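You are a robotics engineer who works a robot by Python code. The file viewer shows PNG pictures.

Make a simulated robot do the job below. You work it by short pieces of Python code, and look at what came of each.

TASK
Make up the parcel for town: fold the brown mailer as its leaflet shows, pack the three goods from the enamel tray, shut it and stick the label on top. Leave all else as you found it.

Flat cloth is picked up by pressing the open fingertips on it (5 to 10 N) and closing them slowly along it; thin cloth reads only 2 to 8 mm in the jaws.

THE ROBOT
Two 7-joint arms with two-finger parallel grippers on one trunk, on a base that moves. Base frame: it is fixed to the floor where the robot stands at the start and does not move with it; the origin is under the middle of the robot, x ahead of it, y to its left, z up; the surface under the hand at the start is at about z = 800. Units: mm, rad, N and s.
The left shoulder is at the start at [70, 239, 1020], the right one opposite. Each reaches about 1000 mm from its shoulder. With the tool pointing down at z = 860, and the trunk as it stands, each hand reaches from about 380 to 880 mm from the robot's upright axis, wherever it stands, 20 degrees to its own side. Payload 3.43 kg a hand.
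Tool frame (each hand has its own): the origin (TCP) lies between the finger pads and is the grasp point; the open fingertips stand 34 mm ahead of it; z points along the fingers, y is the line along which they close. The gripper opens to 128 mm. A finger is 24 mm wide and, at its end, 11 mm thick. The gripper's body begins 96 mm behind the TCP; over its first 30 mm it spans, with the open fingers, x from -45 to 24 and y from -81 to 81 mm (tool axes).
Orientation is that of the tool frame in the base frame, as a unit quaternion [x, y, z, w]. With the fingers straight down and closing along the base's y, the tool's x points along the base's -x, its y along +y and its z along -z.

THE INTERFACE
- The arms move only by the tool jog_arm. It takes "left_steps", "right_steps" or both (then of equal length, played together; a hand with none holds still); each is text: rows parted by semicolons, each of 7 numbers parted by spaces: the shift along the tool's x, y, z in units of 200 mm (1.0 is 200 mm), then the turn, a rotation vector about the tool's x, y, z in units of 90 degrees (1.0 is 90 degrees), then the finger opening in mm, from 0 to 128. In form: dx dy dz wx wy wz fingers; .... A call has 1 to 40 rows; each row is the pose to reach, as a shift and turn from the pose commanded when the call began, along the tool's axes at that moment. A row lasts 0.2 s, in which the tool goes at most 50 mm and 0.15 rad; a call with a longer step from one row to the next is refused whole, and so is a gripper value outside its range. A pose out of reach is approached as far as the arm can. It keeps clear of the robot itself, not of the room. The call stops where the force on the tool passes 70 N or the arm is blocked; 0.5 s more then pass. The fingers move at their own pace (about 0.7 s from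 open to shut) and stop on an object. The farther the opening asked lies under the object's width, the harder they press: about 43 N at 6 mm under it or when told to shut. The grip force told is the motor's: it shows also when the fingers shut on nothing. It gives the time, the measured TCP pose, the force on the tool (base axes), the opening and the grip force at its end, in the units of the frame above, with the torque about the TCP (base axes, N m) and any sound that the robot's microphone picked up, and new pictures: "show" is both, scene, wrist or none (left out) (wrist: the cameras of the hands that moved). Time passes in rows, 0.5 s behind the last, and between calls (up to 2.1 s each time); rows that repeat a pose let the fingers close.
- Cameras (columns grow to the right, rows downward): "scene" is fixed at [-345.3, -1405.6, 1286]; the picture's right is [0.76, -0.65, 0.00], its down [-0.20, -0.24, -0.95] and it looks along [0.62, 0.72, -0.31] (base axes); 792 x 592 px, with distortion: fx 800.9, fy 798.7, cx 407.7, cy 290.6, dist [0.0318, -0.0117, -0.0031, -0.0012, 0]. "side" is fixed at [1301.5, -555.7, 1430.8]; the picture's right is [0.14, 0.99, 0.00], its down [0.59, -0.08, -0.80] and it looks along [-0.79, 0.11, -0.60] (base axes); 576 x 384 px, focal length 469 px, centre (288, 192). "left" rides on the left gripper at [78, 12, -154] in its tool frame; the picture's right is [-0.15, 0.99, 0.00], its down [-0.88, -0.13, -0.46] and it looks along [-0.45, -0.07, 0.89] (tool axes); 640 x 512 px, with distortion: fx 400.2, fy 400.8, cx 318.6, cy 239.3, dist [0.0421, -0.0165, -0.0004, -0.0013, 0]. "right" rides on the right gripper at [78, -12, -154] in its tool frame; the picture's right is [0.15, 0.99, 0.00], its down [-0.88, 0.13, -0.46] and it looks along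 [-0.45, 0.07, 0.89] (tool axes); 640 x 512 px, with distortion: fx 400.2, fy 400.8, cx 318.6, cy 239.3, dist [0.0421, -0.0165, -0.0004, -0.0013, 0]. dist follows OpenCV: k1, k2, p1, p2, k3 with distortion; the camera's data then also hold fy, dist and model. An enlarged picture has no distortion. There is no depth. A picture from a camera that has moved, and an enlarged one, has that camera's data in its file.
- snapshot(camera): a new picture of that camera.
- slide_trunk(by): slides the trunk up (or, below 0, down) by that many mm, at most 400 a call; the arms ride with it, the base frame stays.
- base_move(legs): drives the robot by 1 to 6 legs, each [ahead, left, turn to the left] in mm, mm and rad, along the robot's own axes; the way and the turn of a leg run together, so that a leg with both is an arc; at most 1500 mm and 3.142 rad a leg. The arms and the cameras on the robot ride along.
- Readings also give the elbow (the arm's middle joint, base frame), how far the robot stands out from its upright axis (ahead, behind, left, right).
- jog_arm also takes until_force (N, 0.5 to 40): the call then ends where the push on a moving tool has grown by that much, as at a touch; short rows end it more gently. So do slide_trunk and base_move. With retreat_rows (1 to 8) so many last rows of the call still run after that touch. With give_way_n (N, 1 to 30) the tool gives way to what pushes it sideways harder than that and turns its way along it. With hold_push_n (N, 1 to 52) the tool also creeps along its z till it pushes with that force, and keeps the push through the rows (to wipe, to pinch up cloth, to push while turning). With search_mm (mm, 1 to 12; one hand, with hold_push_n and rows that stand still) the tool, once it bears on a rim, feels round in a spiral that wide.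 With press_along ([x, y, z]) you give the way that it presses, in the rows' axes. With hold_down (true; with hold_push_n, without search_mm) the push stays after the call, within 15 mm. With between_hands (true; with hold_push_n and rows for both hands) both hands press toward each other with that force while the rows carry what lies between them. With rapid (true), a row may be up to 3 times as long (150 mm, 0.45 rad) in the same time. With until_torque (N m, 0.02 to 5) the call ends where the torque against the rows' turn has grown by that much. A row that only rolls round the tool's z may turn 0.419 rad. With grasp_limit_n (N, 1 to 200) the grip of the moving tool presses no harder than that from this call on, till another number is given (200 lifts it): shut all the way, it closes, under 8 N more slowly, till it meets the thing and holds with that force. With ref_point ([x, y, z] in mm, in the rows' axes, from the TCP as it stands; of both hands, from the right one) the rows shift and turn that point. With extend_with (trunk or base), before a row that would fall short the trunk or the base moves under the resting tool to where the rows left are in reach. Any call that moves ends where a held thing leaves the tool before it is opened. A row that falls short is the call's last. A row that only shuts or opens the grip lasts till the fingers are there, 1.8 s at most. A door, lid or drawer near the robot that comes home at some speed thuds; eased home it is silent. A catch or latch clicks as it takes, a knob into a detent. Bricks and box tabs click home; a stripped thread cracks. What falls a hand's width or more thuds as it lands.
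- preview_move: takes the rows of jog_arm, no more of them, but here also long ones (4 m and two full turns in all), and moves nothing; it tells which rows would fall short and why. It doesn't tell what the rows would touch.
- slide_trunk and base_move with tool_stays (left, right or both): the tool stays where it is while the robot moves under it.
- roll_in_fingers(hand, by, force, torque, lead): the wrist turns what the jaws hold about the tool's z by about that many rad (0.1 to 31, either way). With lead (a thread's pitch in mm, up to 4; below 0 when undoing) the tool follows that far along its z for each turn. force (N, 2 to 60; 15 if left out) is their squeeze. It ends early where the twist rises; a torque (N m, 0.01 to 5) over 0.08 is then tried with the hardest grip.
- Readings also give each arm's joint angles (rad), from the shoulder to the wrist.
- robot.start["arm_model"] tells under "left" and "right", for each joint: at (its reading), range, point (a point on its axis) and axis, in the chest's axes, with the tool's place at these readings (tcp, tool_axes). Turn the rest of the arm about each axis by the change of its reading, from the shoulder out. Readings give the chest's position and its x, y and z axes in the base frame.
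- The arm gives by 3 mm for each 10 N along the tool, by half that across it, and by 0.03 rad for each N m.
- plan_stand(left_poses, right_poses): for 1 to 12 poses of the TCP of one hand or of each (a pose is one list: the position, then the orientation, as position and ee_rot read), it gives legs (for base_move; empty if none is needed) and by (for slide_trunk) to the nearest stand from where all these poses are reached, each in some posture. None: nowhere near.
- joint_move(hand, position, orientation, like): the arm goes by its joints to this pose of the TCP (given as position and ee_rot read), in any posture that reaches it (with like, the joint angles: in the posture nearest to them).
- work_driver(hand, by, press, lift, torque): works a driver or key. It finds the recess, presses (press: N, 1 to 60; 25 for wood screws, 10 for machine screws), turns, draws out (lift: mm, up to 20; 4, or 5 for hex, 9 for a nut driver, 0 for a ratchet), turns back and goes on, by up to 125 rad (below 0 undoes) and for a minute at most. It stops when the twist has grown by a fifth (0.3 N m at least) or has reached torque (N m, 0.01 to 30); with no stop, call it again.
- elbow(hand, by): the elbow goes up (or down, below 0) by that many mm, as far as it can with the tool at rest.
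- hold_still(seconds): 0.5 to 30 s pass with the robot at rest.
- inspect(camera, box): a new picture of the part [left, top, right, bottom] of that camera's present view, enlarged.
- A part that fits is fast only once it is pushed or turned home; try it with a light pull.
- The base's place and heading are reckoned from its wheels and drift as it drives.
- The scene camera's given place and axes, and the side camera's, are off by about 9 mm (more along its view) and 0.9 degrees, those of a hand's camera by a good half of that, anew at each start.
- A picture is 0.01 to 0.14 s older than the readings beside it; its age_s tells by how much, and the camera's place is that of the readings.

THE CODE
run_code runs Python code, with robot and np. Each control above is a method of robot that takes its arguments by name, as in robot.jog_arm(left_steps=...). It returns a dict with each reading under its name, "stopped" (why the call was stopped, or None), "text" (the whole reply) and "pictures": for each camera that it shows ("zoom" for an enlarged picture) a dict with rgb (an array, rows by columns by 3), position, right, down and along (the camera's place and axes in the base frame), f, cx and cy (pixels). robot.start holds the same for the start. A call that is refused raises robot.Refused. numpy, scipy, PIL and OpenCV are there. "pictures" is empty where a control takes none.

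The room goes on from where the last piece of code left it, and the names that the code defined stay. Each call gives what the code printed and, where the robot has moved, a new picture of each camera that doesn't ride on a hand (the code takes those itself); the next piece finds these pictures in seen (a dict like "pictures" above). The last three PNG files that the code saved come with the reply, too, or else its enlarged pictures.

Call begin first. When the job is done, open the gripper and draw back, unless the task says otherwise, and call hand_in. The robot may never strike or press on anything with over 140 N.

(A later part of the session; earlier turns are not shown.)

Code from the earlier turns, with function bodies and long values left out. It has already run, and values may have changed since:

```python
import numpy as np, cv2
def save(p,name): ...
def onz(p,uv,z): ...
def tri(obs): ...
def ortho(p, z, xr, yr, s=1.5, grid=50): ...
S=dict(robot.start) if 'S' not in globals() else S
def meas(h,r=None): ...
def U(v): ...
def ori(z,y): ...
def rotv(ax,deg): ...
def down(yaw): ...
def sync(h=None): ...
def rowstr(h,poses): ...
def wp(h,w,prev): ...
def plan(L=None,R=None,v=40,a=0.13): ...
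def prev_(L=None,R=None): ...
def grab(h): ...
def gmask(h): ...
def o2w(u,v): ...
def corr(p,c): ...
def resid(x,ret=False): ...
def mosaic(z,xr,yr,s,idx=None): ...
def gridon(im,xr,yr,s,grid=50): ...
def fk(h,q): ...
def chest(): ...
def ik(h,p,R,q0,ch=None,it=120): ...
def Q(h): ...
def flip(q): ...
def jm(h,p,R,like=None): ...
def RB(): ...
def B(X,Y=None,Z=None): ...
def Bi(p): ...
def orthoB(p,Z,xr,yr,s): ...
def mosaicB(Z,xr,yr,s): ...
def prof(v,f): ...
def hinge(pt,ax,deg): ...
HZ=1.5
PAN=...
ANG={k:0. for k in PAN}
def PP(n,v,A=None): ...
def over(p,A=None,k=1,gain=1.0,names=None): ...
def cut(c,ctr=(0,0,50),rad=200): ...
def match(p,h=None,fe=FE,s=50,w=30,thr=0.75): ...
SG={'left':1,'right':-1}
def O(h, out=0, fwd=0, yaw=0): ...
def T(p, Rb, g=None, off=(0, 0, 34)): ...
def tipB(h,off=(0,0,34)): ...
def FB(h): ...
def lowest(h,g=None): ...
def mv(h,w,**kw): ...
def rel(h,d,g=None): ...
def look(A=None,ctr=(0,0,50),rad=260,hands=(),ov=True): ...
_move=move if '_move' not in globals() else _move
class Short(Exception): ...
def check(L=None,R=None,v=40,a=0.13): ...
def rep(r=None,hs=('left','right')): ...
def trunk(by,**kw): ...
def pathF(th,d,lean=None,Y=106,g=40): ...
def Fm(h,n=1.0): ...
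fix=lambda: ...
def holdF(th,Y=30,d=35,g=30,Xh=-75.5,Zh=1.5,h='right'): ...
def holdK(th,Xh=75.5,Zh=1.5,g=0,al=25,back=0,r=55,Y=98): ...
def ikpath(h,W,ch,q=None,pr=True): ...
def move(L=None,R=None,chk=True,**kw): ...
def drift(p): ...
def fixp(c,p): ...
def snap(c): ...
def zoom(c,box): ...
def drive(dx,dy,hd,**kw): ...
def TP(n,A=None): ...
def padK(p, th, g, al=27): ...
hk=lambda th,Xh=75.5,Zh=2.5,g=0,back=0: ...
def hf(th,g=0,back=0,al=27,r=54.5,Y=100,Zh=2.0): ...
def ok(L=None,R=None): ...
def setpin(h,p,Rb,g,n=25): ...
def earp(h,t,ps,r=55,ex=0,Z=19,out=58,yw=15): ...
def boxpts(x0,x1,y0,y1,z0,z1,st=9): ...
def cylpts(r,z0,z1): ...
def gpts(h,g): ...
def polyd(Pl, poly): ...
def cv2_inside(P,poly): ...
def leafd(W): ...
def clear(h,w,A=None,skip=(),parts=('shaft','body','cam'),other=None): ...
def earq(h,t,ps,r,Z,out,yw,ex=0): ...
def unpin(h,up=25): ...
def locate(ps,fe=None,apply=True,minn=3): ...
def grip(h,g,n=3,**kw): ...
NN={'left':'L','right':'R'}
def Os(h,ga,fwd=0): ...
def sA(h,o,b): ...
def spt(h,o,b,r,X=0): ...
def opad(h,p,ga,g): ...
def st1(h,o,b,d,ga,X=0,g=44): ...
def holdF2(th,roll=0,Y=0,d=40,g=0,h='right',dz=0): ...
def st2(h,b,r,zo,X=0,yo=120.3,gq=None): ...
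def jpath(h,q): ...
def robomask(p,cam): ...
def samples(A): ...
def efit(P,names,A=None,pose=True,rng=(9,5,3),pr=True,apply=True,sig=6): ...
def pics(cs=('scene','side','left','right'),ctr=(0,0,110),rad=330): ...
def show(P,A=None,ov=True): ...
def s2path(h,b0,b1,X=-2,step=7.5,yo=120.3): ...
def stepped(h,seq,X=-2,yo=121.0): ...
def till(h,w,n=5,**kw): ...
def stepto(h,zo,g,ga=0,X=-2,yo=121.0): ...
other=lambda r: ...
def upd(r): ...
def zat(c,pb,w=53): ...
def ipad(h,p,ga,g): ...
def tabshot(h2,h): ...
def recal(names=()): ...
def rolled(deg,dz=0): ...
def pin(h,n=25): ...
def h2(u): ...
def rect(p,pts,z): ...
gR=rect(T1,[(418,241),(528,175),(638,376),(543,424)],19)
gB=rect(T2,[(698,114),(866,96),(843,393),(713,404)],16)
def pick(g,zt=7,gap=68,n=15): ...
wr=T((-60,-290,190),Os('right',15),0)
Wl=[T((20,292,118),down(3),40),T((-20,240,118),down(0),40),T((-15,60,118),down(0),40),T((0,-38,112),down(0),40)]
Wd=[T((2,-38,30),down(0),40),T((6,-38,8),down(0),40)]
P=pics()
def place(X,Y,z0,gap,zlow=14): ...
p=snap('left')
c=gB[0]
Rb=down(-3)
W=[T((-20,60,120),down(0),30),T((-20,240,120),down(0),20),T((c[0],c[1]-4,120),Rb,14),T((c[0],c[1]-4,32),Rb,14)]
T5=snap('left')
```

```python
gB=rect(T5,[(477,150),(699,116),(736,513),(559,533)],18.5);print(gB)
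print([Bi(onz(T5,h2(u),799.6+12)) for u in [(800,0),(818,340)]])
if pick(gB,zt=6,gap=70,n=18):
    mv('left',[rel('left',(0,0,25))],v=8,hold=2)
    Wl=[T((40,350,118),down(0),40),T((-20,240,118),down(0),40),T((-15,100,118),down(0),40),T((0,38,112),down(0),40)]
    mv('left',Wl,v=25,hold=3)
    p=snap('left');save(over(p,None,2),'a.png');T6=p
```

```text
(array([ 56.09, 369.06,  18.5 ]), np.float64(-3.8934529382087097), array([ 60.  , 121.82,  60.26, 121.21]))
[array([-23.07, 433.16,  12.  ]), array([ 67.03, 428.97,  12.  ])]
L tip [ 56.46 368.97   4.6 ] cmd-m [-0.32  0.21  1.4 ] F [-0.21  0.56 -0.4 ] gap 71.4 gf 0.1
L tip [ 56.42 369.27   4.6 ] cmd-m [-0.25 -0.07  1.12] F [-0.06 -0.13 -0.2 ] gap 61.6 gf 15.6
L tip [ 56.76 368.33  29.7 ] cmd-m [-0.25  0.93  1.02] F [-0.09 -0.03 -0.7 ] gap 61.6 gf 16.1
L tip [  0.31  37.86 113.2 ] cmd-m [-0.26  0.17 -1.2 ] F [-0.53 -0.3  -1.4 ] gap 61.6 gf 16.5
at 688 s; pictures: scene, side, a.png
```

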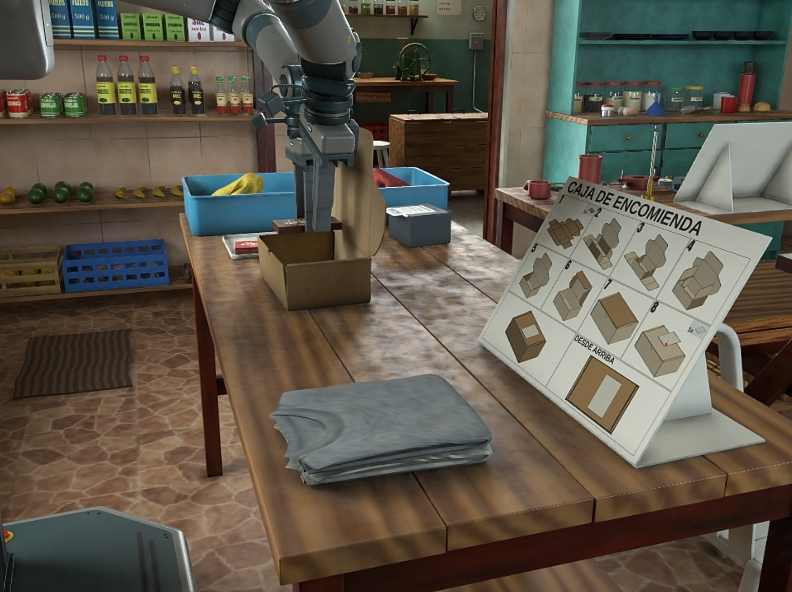

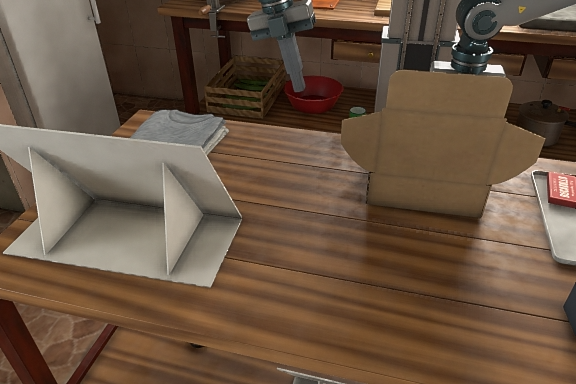

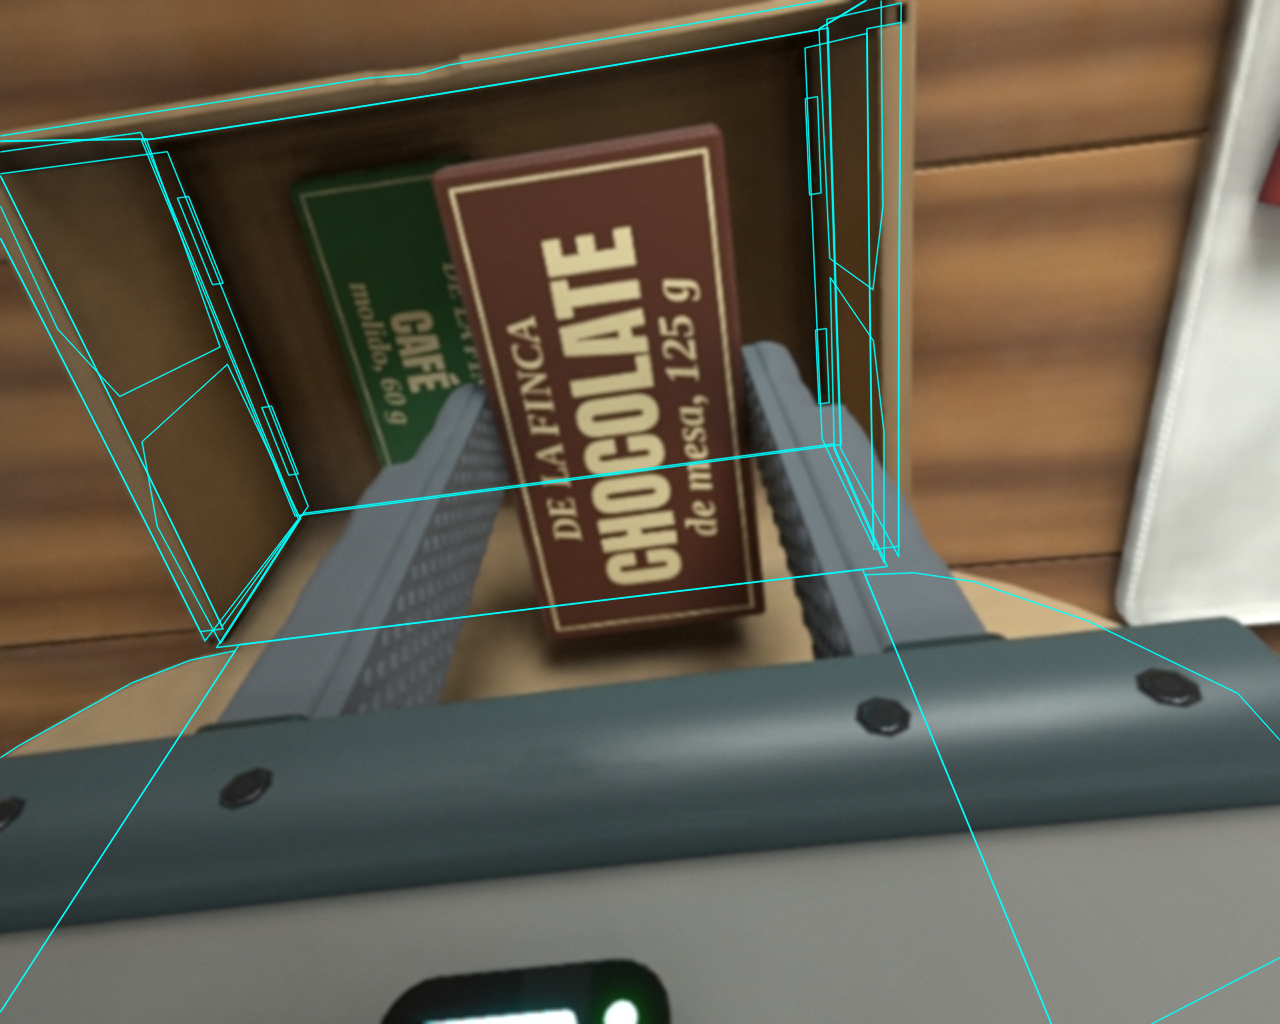

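```python
print(place(6,41,7,69))
p=snap('left');save(over(p,None,1.5),'b.png')
c=gR[0]
mv('left',[T((-20,100,120),down(0),68),T((-30,260,120),down(-5),68),T((c[0],c[1],55),down(gR[1]),68)],v=35,hold=3)
T7=snap('left');save(cv2.resize(T7['rgb'],None,fx=2,fy=2,interpolation=cv2.INTER_CUBIC),'a.png')
```

```text
L tip [ 5.74 42.83 13.8 ] cmd-m [-0.39 -1.87 -0.8 ] F [-0.25 -0.2  -1.4 ] gap 61.6 gf 16.6
L tip [ 5.15 41.83  3.5 ] cmd-m [ 0.06 -0.03 -0.06] F [-0.44  0.05  0.2 ] gap 61.6 gf 16.8
    ['stopped in row 6 (left hand): the force on the tool changed by as much as was asked; the commanded pose now li']
L tip [ 5.53 41.77  3.5 ] cmd-m [-0.27  0.14 -0.05] F [ 0.55 -0.33  0.4 ] gap 68.3 gf 0.1
L tip [ -5.07  42.03 112.1 ] cmd-m [-0.22 -1.   -0.1 ] F [ 0.26 -0.12  0.1 ] gap 68.3 gf 0.0
True
L tip [-45.63 296.41  55.5 ] cmd-m [ 2.01  2.05 -0.5 ] F [ 0.68 -0.71 -0.4 ] gap 68.3 gf 0.0
at 701 s; pictures: scene, side, b.png, a.png
```

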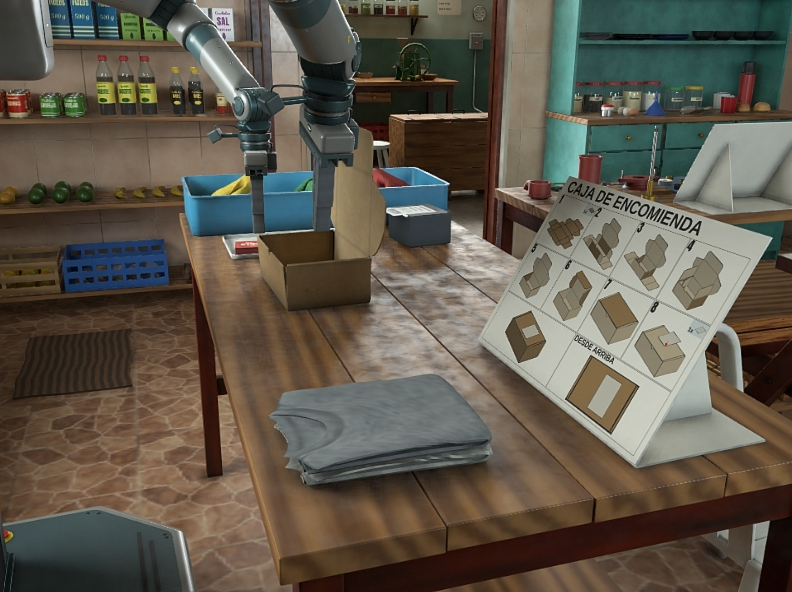

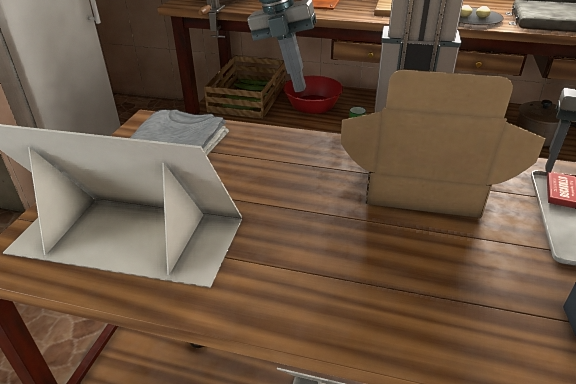

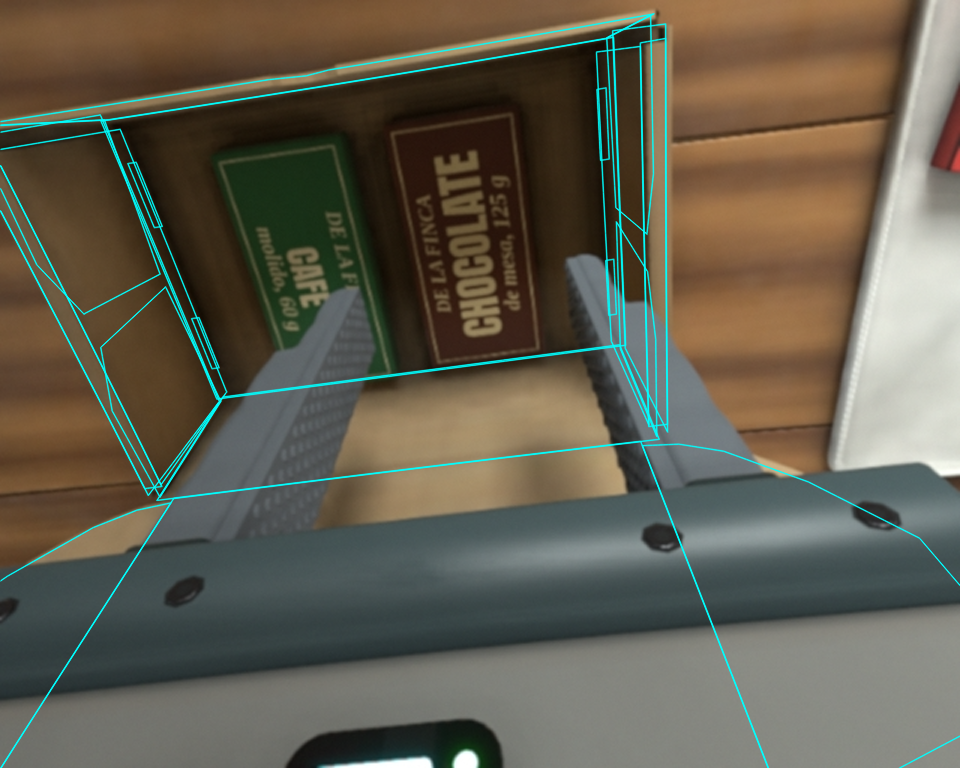

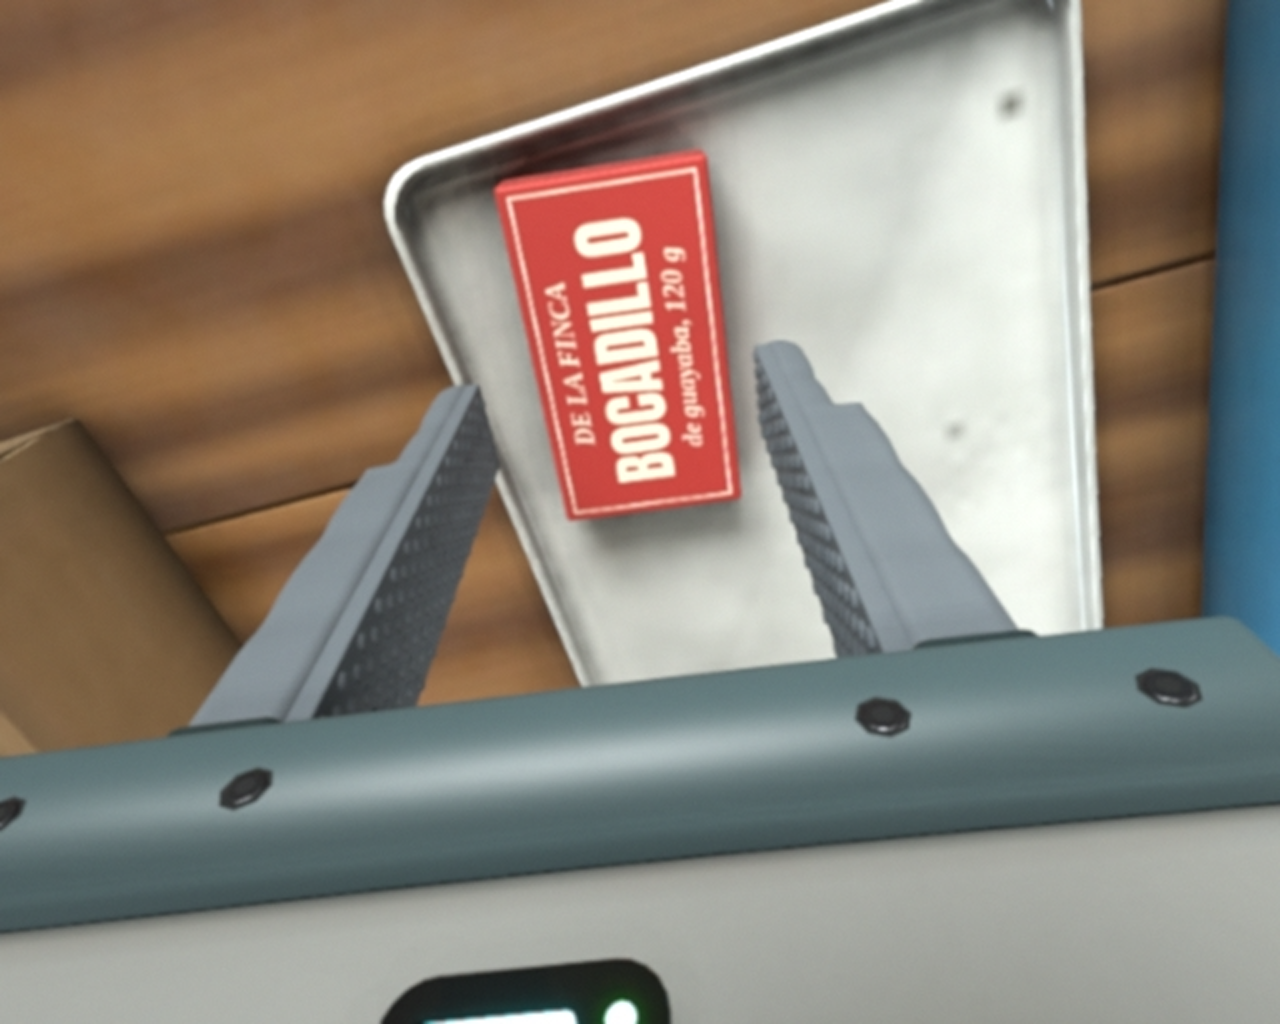

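```python
gR=rect(T7,[(496,191),(707,158),(740,498),(568,519)],20);print(gR)
print([Bi(onz(T7,h2(u),799.6+12)) for u in [(420,290),(490,460)]])
if pick(gR,zt=7,gap=66,n=18):
    mv('left',[rel('left',(0,0,25))],v=8,hold=2)
    Wl=[T((-40,290,118),down(-5),40),T((-15,100,118),down(0),40),T((2,41,112),down(0),40)]
    mv('left',Wl,v=25,hold=1)
    if S['left_finger_gap']>50: print(place(6,41,25,68))
    mv('left',[T((-10,0,130),down(0),100)],q=True,hold=2)
    p=snap('left');save(over(p,None,2,gain=1.5),'a.png')
```

```text
(array([-45.56, 299.83,  20.  ]), np.float64(-10.249027936539735), array([ 57.18, 103.29,  56.74, 103.04]))
[array([-82.5 , 246.94,  12.  ]), array([-24.78, 244.17,  12.  ])]
L tip [-44.19 299.9    7.8 ] cmd-m [-1.44  0.44 -0.8 ] F [-0.91 -0.44  0.  ] gap 66.2 gf 0.1
L tip [-44.43 299.83   7.8 ] cmd-m [-0.91  0.28 -0.64] F [-0.12 -0.26 -0.2 ] gap 57.5 gf 16.6
L tip [-44.44 301.12  32.9 ] cmd-m [-1.41 -0.92 -0.74] F [ 0.26  0.74 -1.6 ] gap 57.5 gf 15.8
L tip [  1.71  38.89 111.  ] cmd-m [1.05 1.8  1.  ] F [-0.64  0.3  -1.9 ] gap 57.5 gf 16.7
L tip [ 6.35 40.89 30.6 ] cmd-m [-0.29  0.23  0.4 ] F [-0.14 -0.48 -0.2 ] gap 57.5 gf 16.4
L tip [ 5.29 41.26 20.8 ] cmd-m [-0.15 -0.15 -0.09] F [0.6  1.28 0.3 ] gap 57.5 gf 16.6
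    ['stopped in row 6 (left hand): the force on the tool changed by as much as was asked; the commanded pose now li']
L tip [ 5.07 41.28 20.  ] cmd-m [ 0.04 -0.2   0.57] F [ 0.83 -0.23  0.1 ] gap 67.4 gf 0.1
L tip [ -4.79  40.1  113.4 ] cmd-m [ 0.18  0.9  -1.4 ] F [0.1  0.89 0.3 ] gap 67.4 gf 0.0
True
at 723 s; pictures: scene, side, a.png
```

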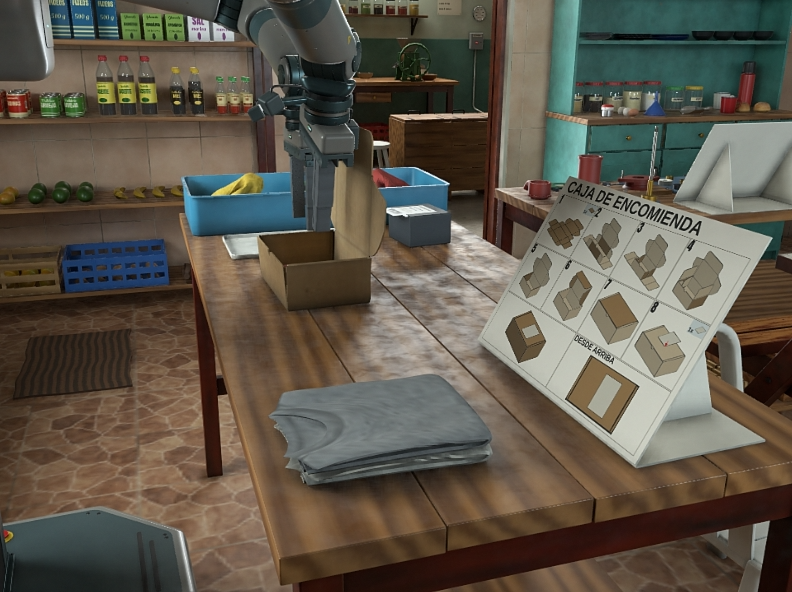

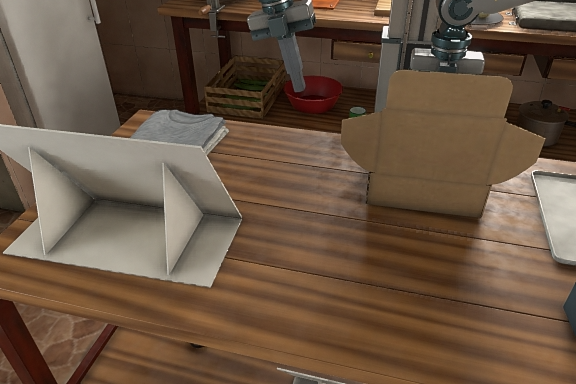

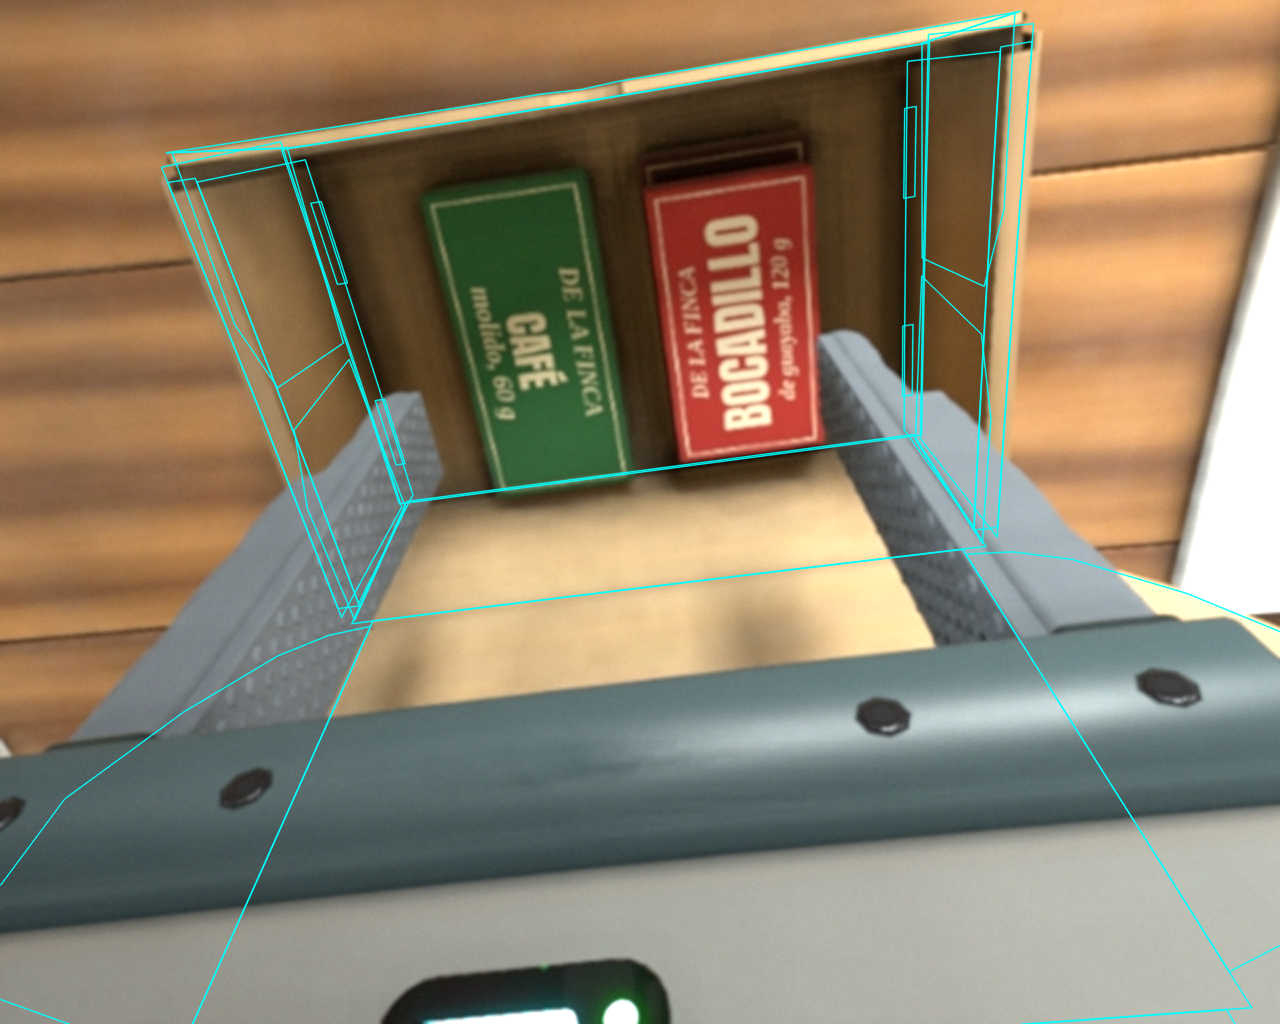

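```python
code='''
def touch(h,n,pt,A,Rb,g=0,gap=0,side=-1):
    # fingertip on the outer (side=-1) face of panel n at flat point pt, for angles A
    Tm=TP(n,A);nr=side*Tm[:3,2];p=Tm[:3,:3]@np.array([pt[0],pt[1],HZ])+Tm[:3,3]
    G=gpts(h,g);Pt=np.vstack([G['tip'],G['shaft']])-[0,0,34];Wb=Pt@Rb.T+p
    Ti=np.linalg.inv(Tm);Pl=Wb@Ti[:3,:3].T+Ti[:3,3];z=side*(Pl[:,2]-HZ);Pl[:,2]=0
    ins=polyd(Pl,PAN[n][3])<1
    return T(p+nr*(1.5+gap-z[ins].min()),Rb,g)
def flapw(h,a,gap=0,w=50,u=103,Rb=None,A=None):
    n='f'+NN[h];return touch(h,n,(159+u,SG[h]*(107+w)),{**(A or {}),n:a},O(h,20,0) if Rb is None else Rb,0,gap)
def holdlid(h,Y,u,g,out=20):
    return T(PP('lid',(159+u,Y,HZ)),O(h,out,90-ANG['K']-ANG['lid']),g)
'''
open('lib11.py','w').write(code);exec(code)
P=pics();efit(P,['F','K','lid','fL','fR','tuck'])
hr=holdlid('right',-35,125,3)
Wr=[T((-20,-200,300),O('right',20,0),30),T((60,-110,350),O('right',20,0),30),holdlid('right',-72,245,30),holdlid('right',-35,125,30)]
print(ok(R=Wr))
for w in Wr: print(clear('right',w,parts=('tip','shaft','body','cam')))
Wl=[T((-30,80,200),O('left',10,0),0),T((-10,190,255),O('left',20,0),0),T((110,175,255),O('left',20,0),0),flapw('left',0,12)]+[flapw('left',a) for a in range(0,131,10)]
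print(ok(L=Wl))
for w,a in zip(Wl,[0]*4+list(range(0,131,10))): print(a,Bi(w[0]+34*w[1][:,2]),clear('left',w,{'fL':a},other=hr))
```

```text
efit {'scene': 299, 'side': 193, 'left': 210, 'right': 194} pose [-0.33 -0.21  0.21] {'F': np.float64(86.9), 'K': np.float64(86.0), 'lid': np.float64(1.7), 'fL': np.float64(-0.2), 'fR': np.float64(-0.0), 'tuck': np.float64(-0.1)} res 0.95
ok
tip-tuck 119, tip-fR 125, shaft-tuck 133
tip-tuck 44, shaft-tuck 84, tip-lid 111
tip-tuck 19, shaft-tuck 54, tip-lid 91
shaft-tuck 13, tip-tuck 13, tip-lid 13
ok
0 [-30.  80. 200.] body-tuck 55, shaft-lid 97, shaft-tuck 97
0 [-10. 190. 255.] shaft-fL 119, shaft-tuck 120, shaft-lid 130
0 [110. 175. 255.] shaft-tuck 73, shaft-fL 86, shaft-lid 93
0 [111.03 157.   186.67] shaft-fL 16, shaft-lid 51, shaft-tuck 56
0 [ 99.04 157.   187.16] shaft-fL 16, shaft-lid 51, shaft-tuck 56
10 [ 91.06 158.75 187.49] shaft-fL 16, shaft-lid 53, shaft-tuck 57
20 [ 83.31 159.4  187.8 ] shaft-fL 18, shaft-lid 53, shaft-tuck 58
30 [ 75.08 158.7  188.14] shaft-fL 19, shaft-lid 53, shaft-tuck 57
40 [ 66.65 156.42 188.48] shaft-fL 20, shaft-lid 50, shaft-tuck 55
50 [ 58.37 152.4  188.81] shaft-fL 22, shaft-lid 47, shaft-tuck 52
60 [ 50.67 146.59 189.13] shaft-fL 23, shaft-lid 44, shaft-tuck 48
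70 [ 44.02 139.05 189.4 ] shaft-fL 24, shaft-lid 41, shaft-tuck 45
80 [ 38.85 130.   189.61] shaft-fL 22, shaft-lid 37, shaft-tuck 41
90 [ 35.57 119.78 189.74] shaft-fL 18, shaft-lid 35, shaft-tuck 37
100 [ 33.81 112.58 189.81] shaft-fL 17, shaft-lid 34, shaft-tuck 35
110 [ 33.18 104.74 189.84] shaft-fL 16, body-tuck 31, shaft-lid 34
120 [ 33.93  96.44 189.81] shaft-fL 15, body-tuck 24, shaft-lid 33
130 [ 36.27  87.96 189.71] shaft-fL 14, body-tuck 17, shaft-lid 30
at 723 s; pictures: scene, side, 1081_zoom.png, 1082_zoom.png
```

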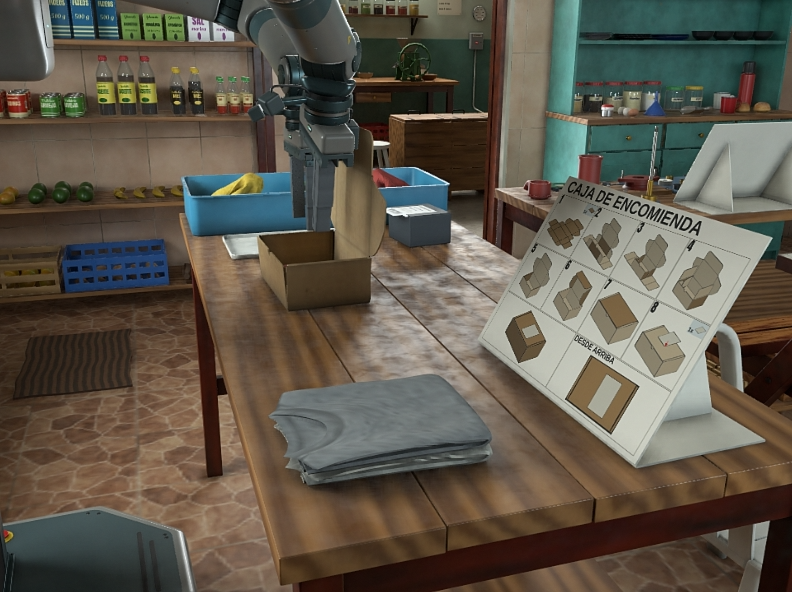

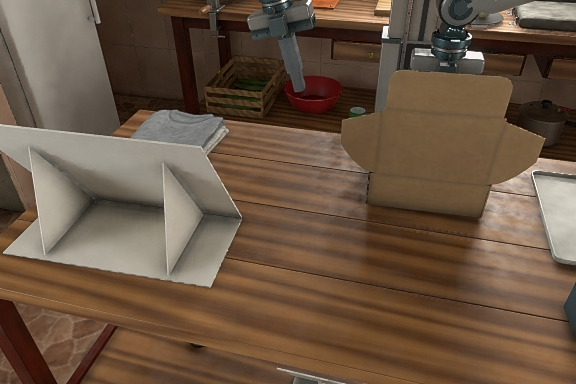

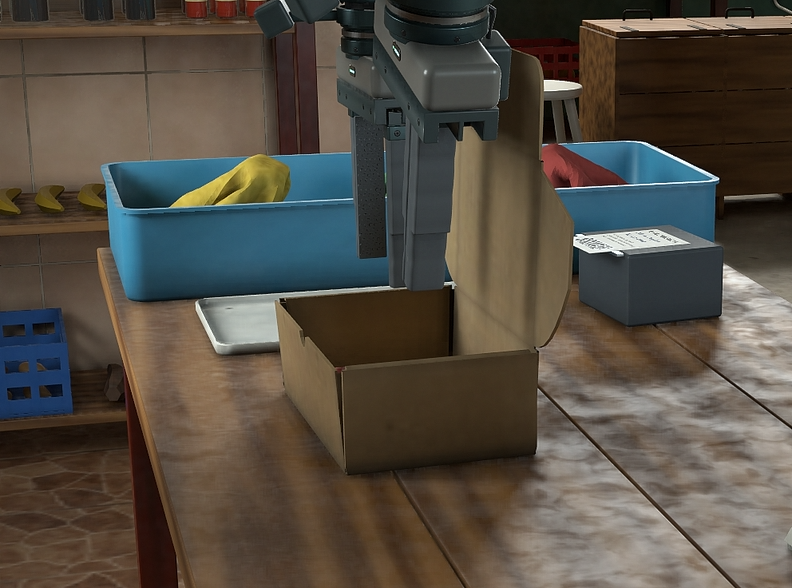

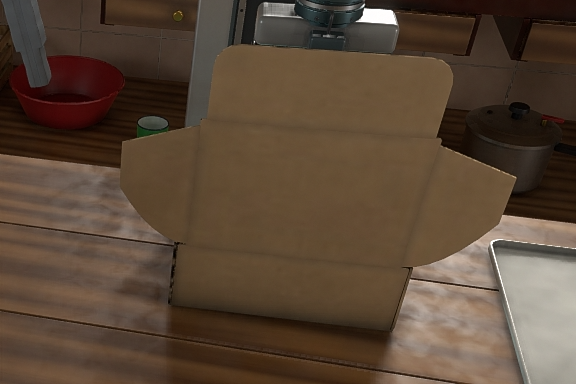

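```python
mv('left',[T((-30,20,160),down(0),0)]+Wl[:3],q=True)
mv('left',Wl[3:4],v=20,hold=2)
mv('right',Wr[:3],hold=3)
print(Q('left'),Q('right'))
P=pics(ctr=(40,0,190));efit(P,['K','lid','fL','fR','tuck']);show(P)
```

```text
L tip [110.44 158.04 187.88] cmd-m [ 0.31 -1.3  -1.18] F [-0.41 -0.04  0.3 ] gap 0.0 gf 0.0
R tip [ 92.47 -69.78 329.03] cmd-m [-1.88 -1.81  0.52] F [ 1.14  0.09 -0.1 ] gap 30.0 gf 0.1
[ 1.5   0.67 -1.9   1.52  1.8  -0.93 -0.84] [ 1.7   0.52 -1.83  1.62  1.9  -1.09 -0.56]
efit {'scene': 387, 'side': 198, 'left': 197, 'right': 221} pose [-0.24 -0.2  -0.32] {'K': np.float64(85.4), 'lid': np.float64(2.1), 'fL': np.float64(1.2), 'fR': np.float64(0.2), 'tuck': np.float64(2.4)} res 0.85
at 734 s; pictures: scene, side, a.png, b.png
```

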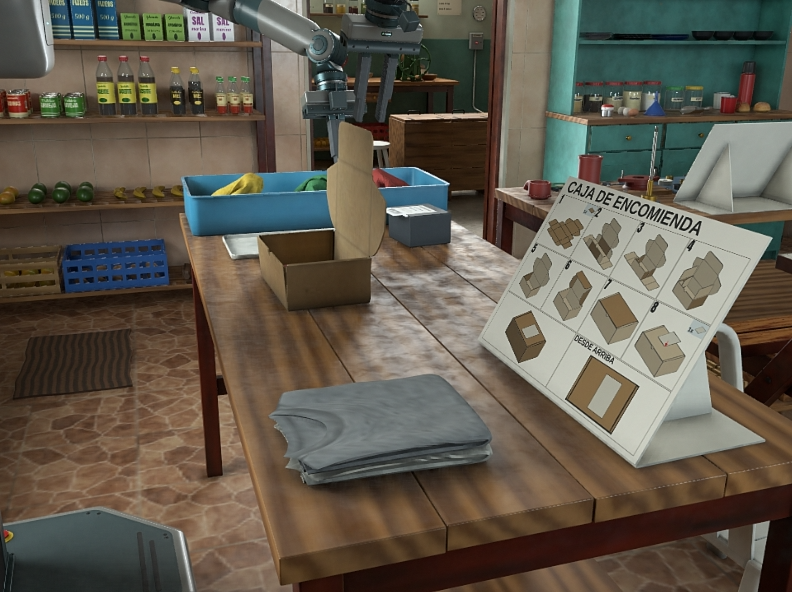

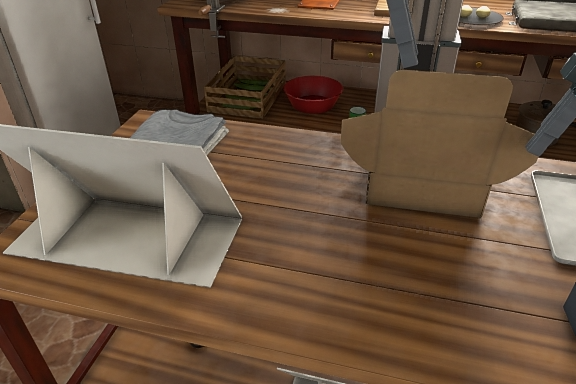

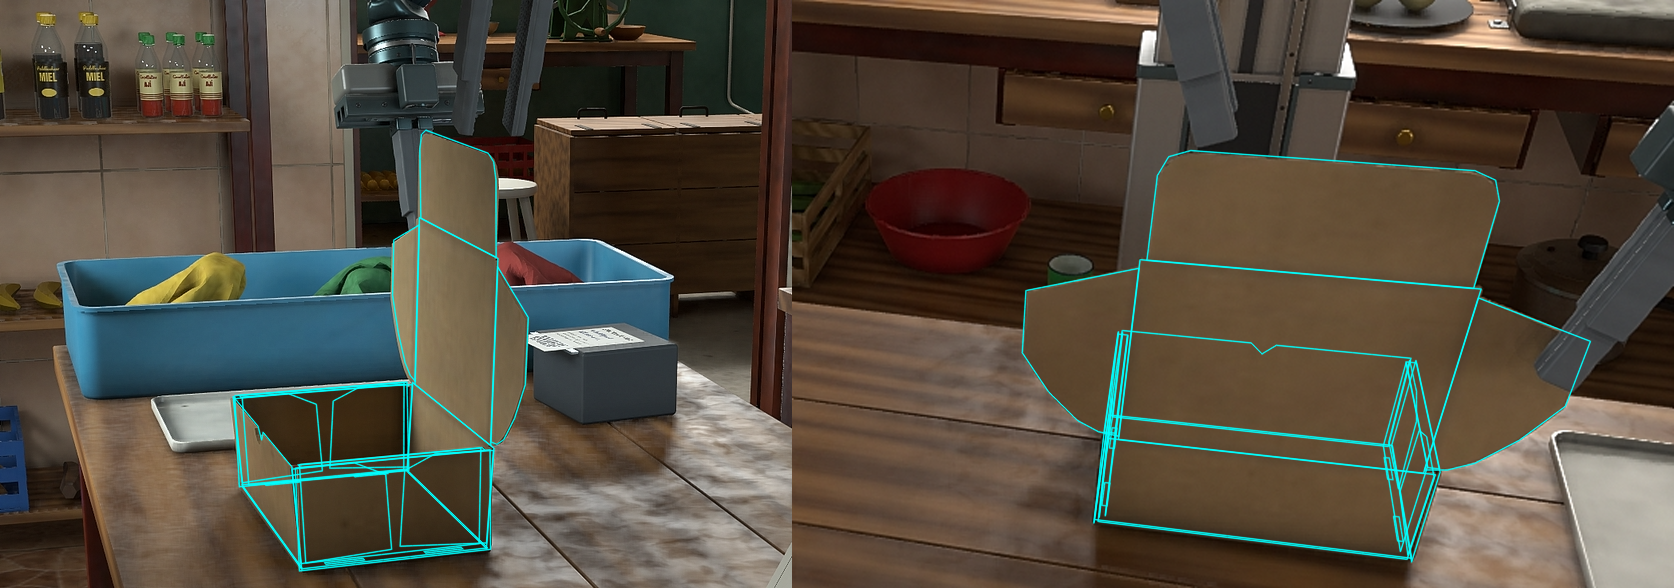

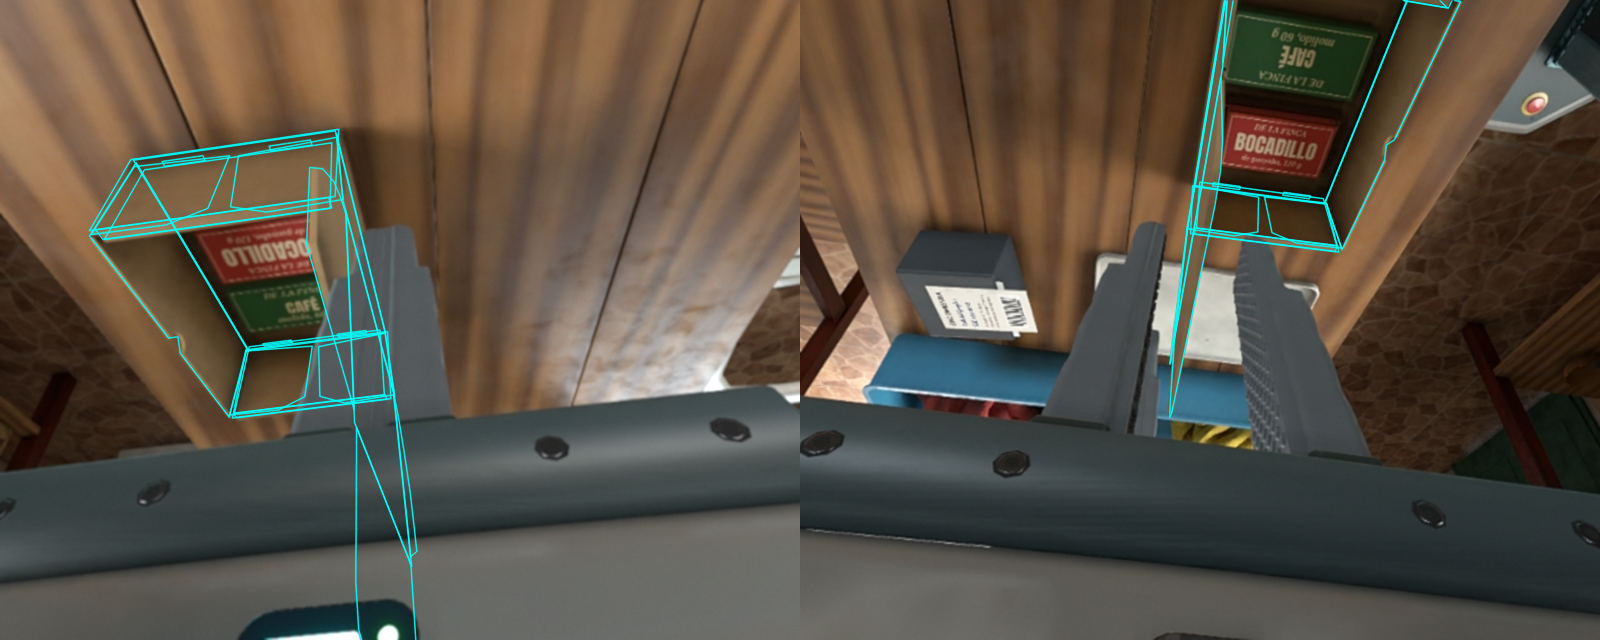

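```python
r=_move(R=[holdlid('right',-35,125,30)],v=12,until_force=3)
grip('right',0,n=6,grasp_limit_n=20);rep(S,['right'])
mv('left',[flapw('left',a) for a in range(0,51,10)],v=8)
rep(S,['right'])
mv('left',[flapw('left',a) for a in (60,70,80,90,97,103)],v=8,hold=3)
rep(S,['right'])
ANG['fL']=103
P=pics(ctr=(40,0,190));efit(P,['K','lid','fL','fR','tuck']);show(P)
```

```text
R tip [ 89.21 -34.31 209.01] cmd-m [-1.71 -0.3   0.53] F [0.32 0.01 0.5 ] gap 30.0 gf 0.1
R tip [ 89.17 -34.45 208.96] cmd-m [-1.52 -0.    0.5 ] F [-0.6  -0.11 -0.2 ] gap 2.5 gf 22.1
L tip [ 61.95 153.42 188.64] cmd-m [-2.29 -0.48  0.28] F [ 4.22 -0.47 -0.5 ] gap 0.0 gf 0.2
R tip [ 86.15 -34.53 208.94] cmd-m [ 1.28 -1.    0.5 ] F [-4.93  1.81 -0.3 ] gap 2.7 gf 23.5
L tip [ 34.87 112.55 188.53] cmd-m [-0.87 -2.04  1.38] F [0.58 2.77 0.3 ] gap 0.0 gf 0.7
R tip [ 88.37 -35.09 210.13] cmd-m [-0.32  0.2  -0.7 ] F [-0.97 -3.45 -0.2 ] gap 2.7 gf 22.8
efit {'scene': 359, 'side': 173, 'left': 210, 'right': 120} pose [ 1.62 -0.13 -0.  ] {'K': np.float64(84.9), 'lid': np.float64(3.1), 'fL': np.float64(96.6), 'fR': np.float64(-0.6), 'tuck': np.float64(0.3)} res 0.94
at 748 s; pictures: scene, side, a.png, b.png
```

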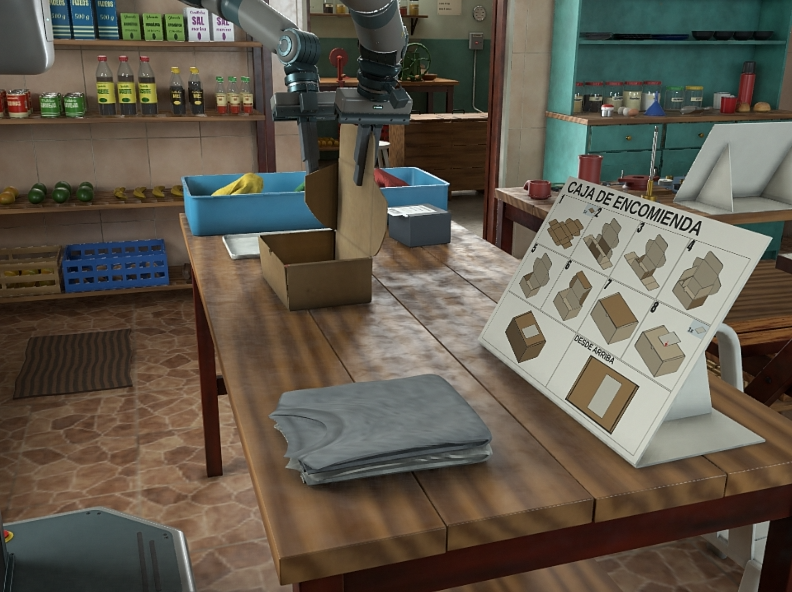

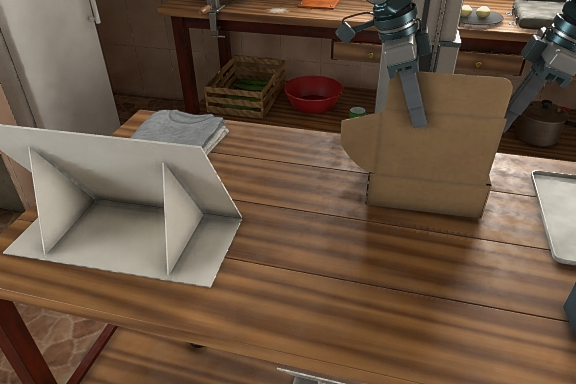

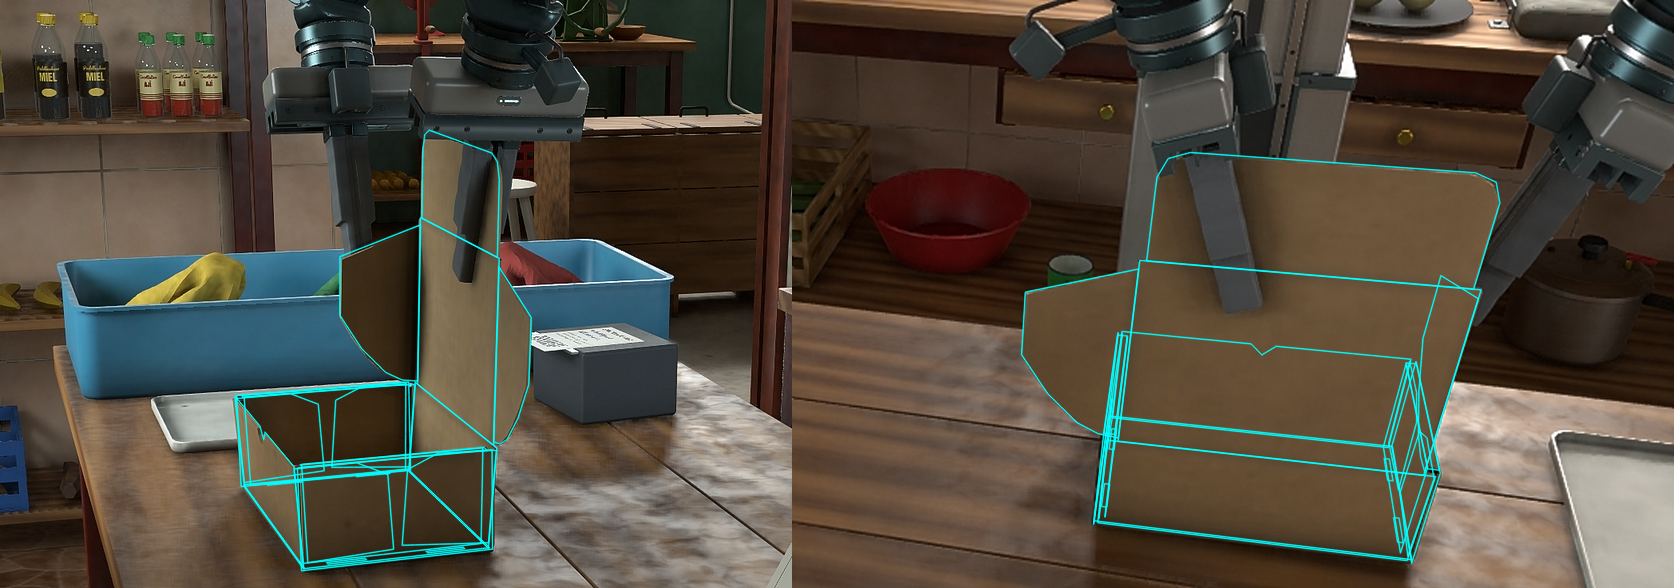

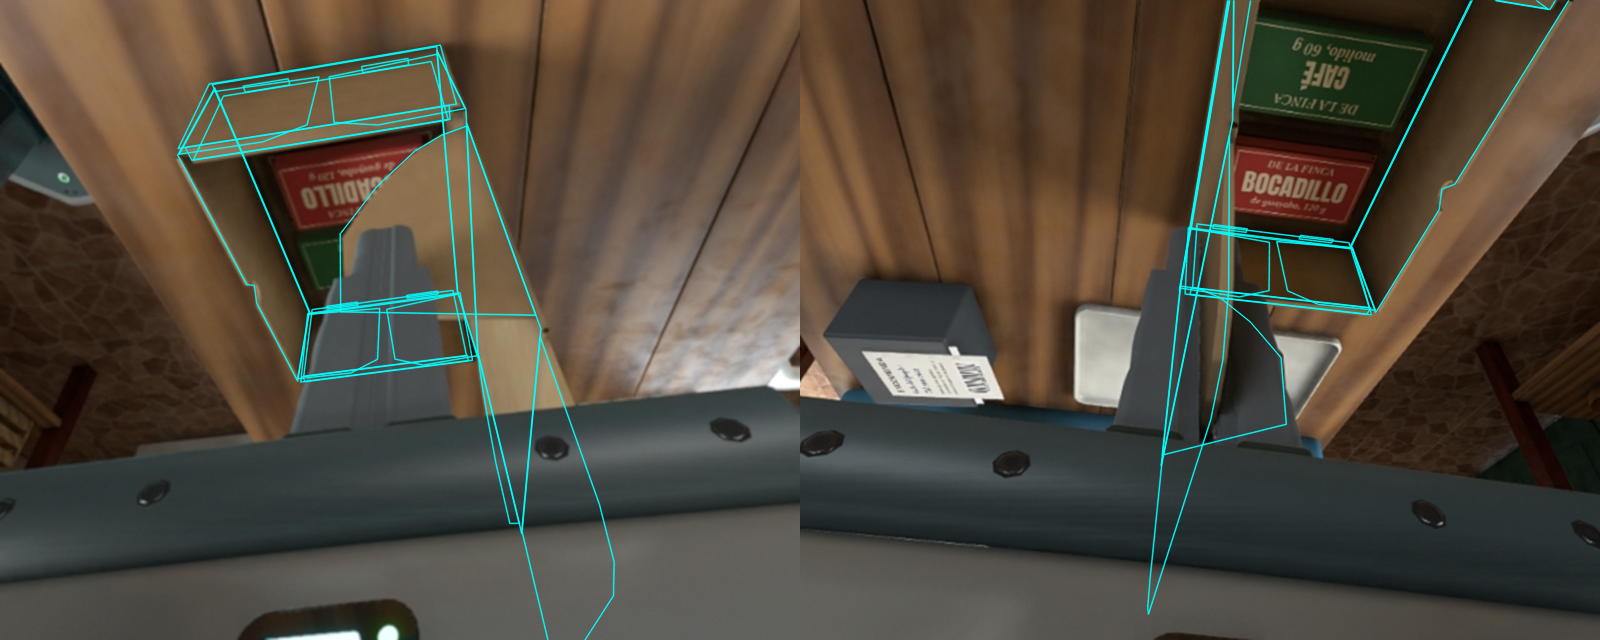

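```python
def fitang(names,grid,cs=('scene','side','left','right'),ctr=(40,0,190),extra=('K','lid'),pose=True,P=None):
    P=P or pics(cs,ctr=ctr);n=names[0];out=[]
    for a in grid:
        r=efit(P,list(names),{n:a},pose=False,rng=(9,5),pr=False,apply=False,sig=12);out.append(round(float(r[n]),1))
    print(n,out);return P,float(np.median(out))
mv('left',[flapw('left',a) for a in (95,85,75,65,55)],v=8,hold=3)
P,a=fitang(['fL'],[60,67,74,81]);ANG['fL']=a
efit(P,['K','lid','fL','fR','tuck']);show(P)
```

```text
L tip [ 55.93 149.32 188.55] cmd-m [-0.37  0.54  0.14] F [-0.14  1.55 -0.3 ] gap 0.0 gf 0.2
fL [62.2, 62.2, 62.4, 62.6]
efit {'scene': 359, 'side': 213, 'left': 175, 'right': 120} pose [ 0.49  0.88 -0.27] {'K': np.float64(85.2), 'lid': np.float64(3.1), 'fL': np.float64(63.1), 'fR': np.float64(-1.2), 'tuck': np.float64(-0.9)} res 0.92
at 752 s; pictures: scene, side, a.png, b.png
```

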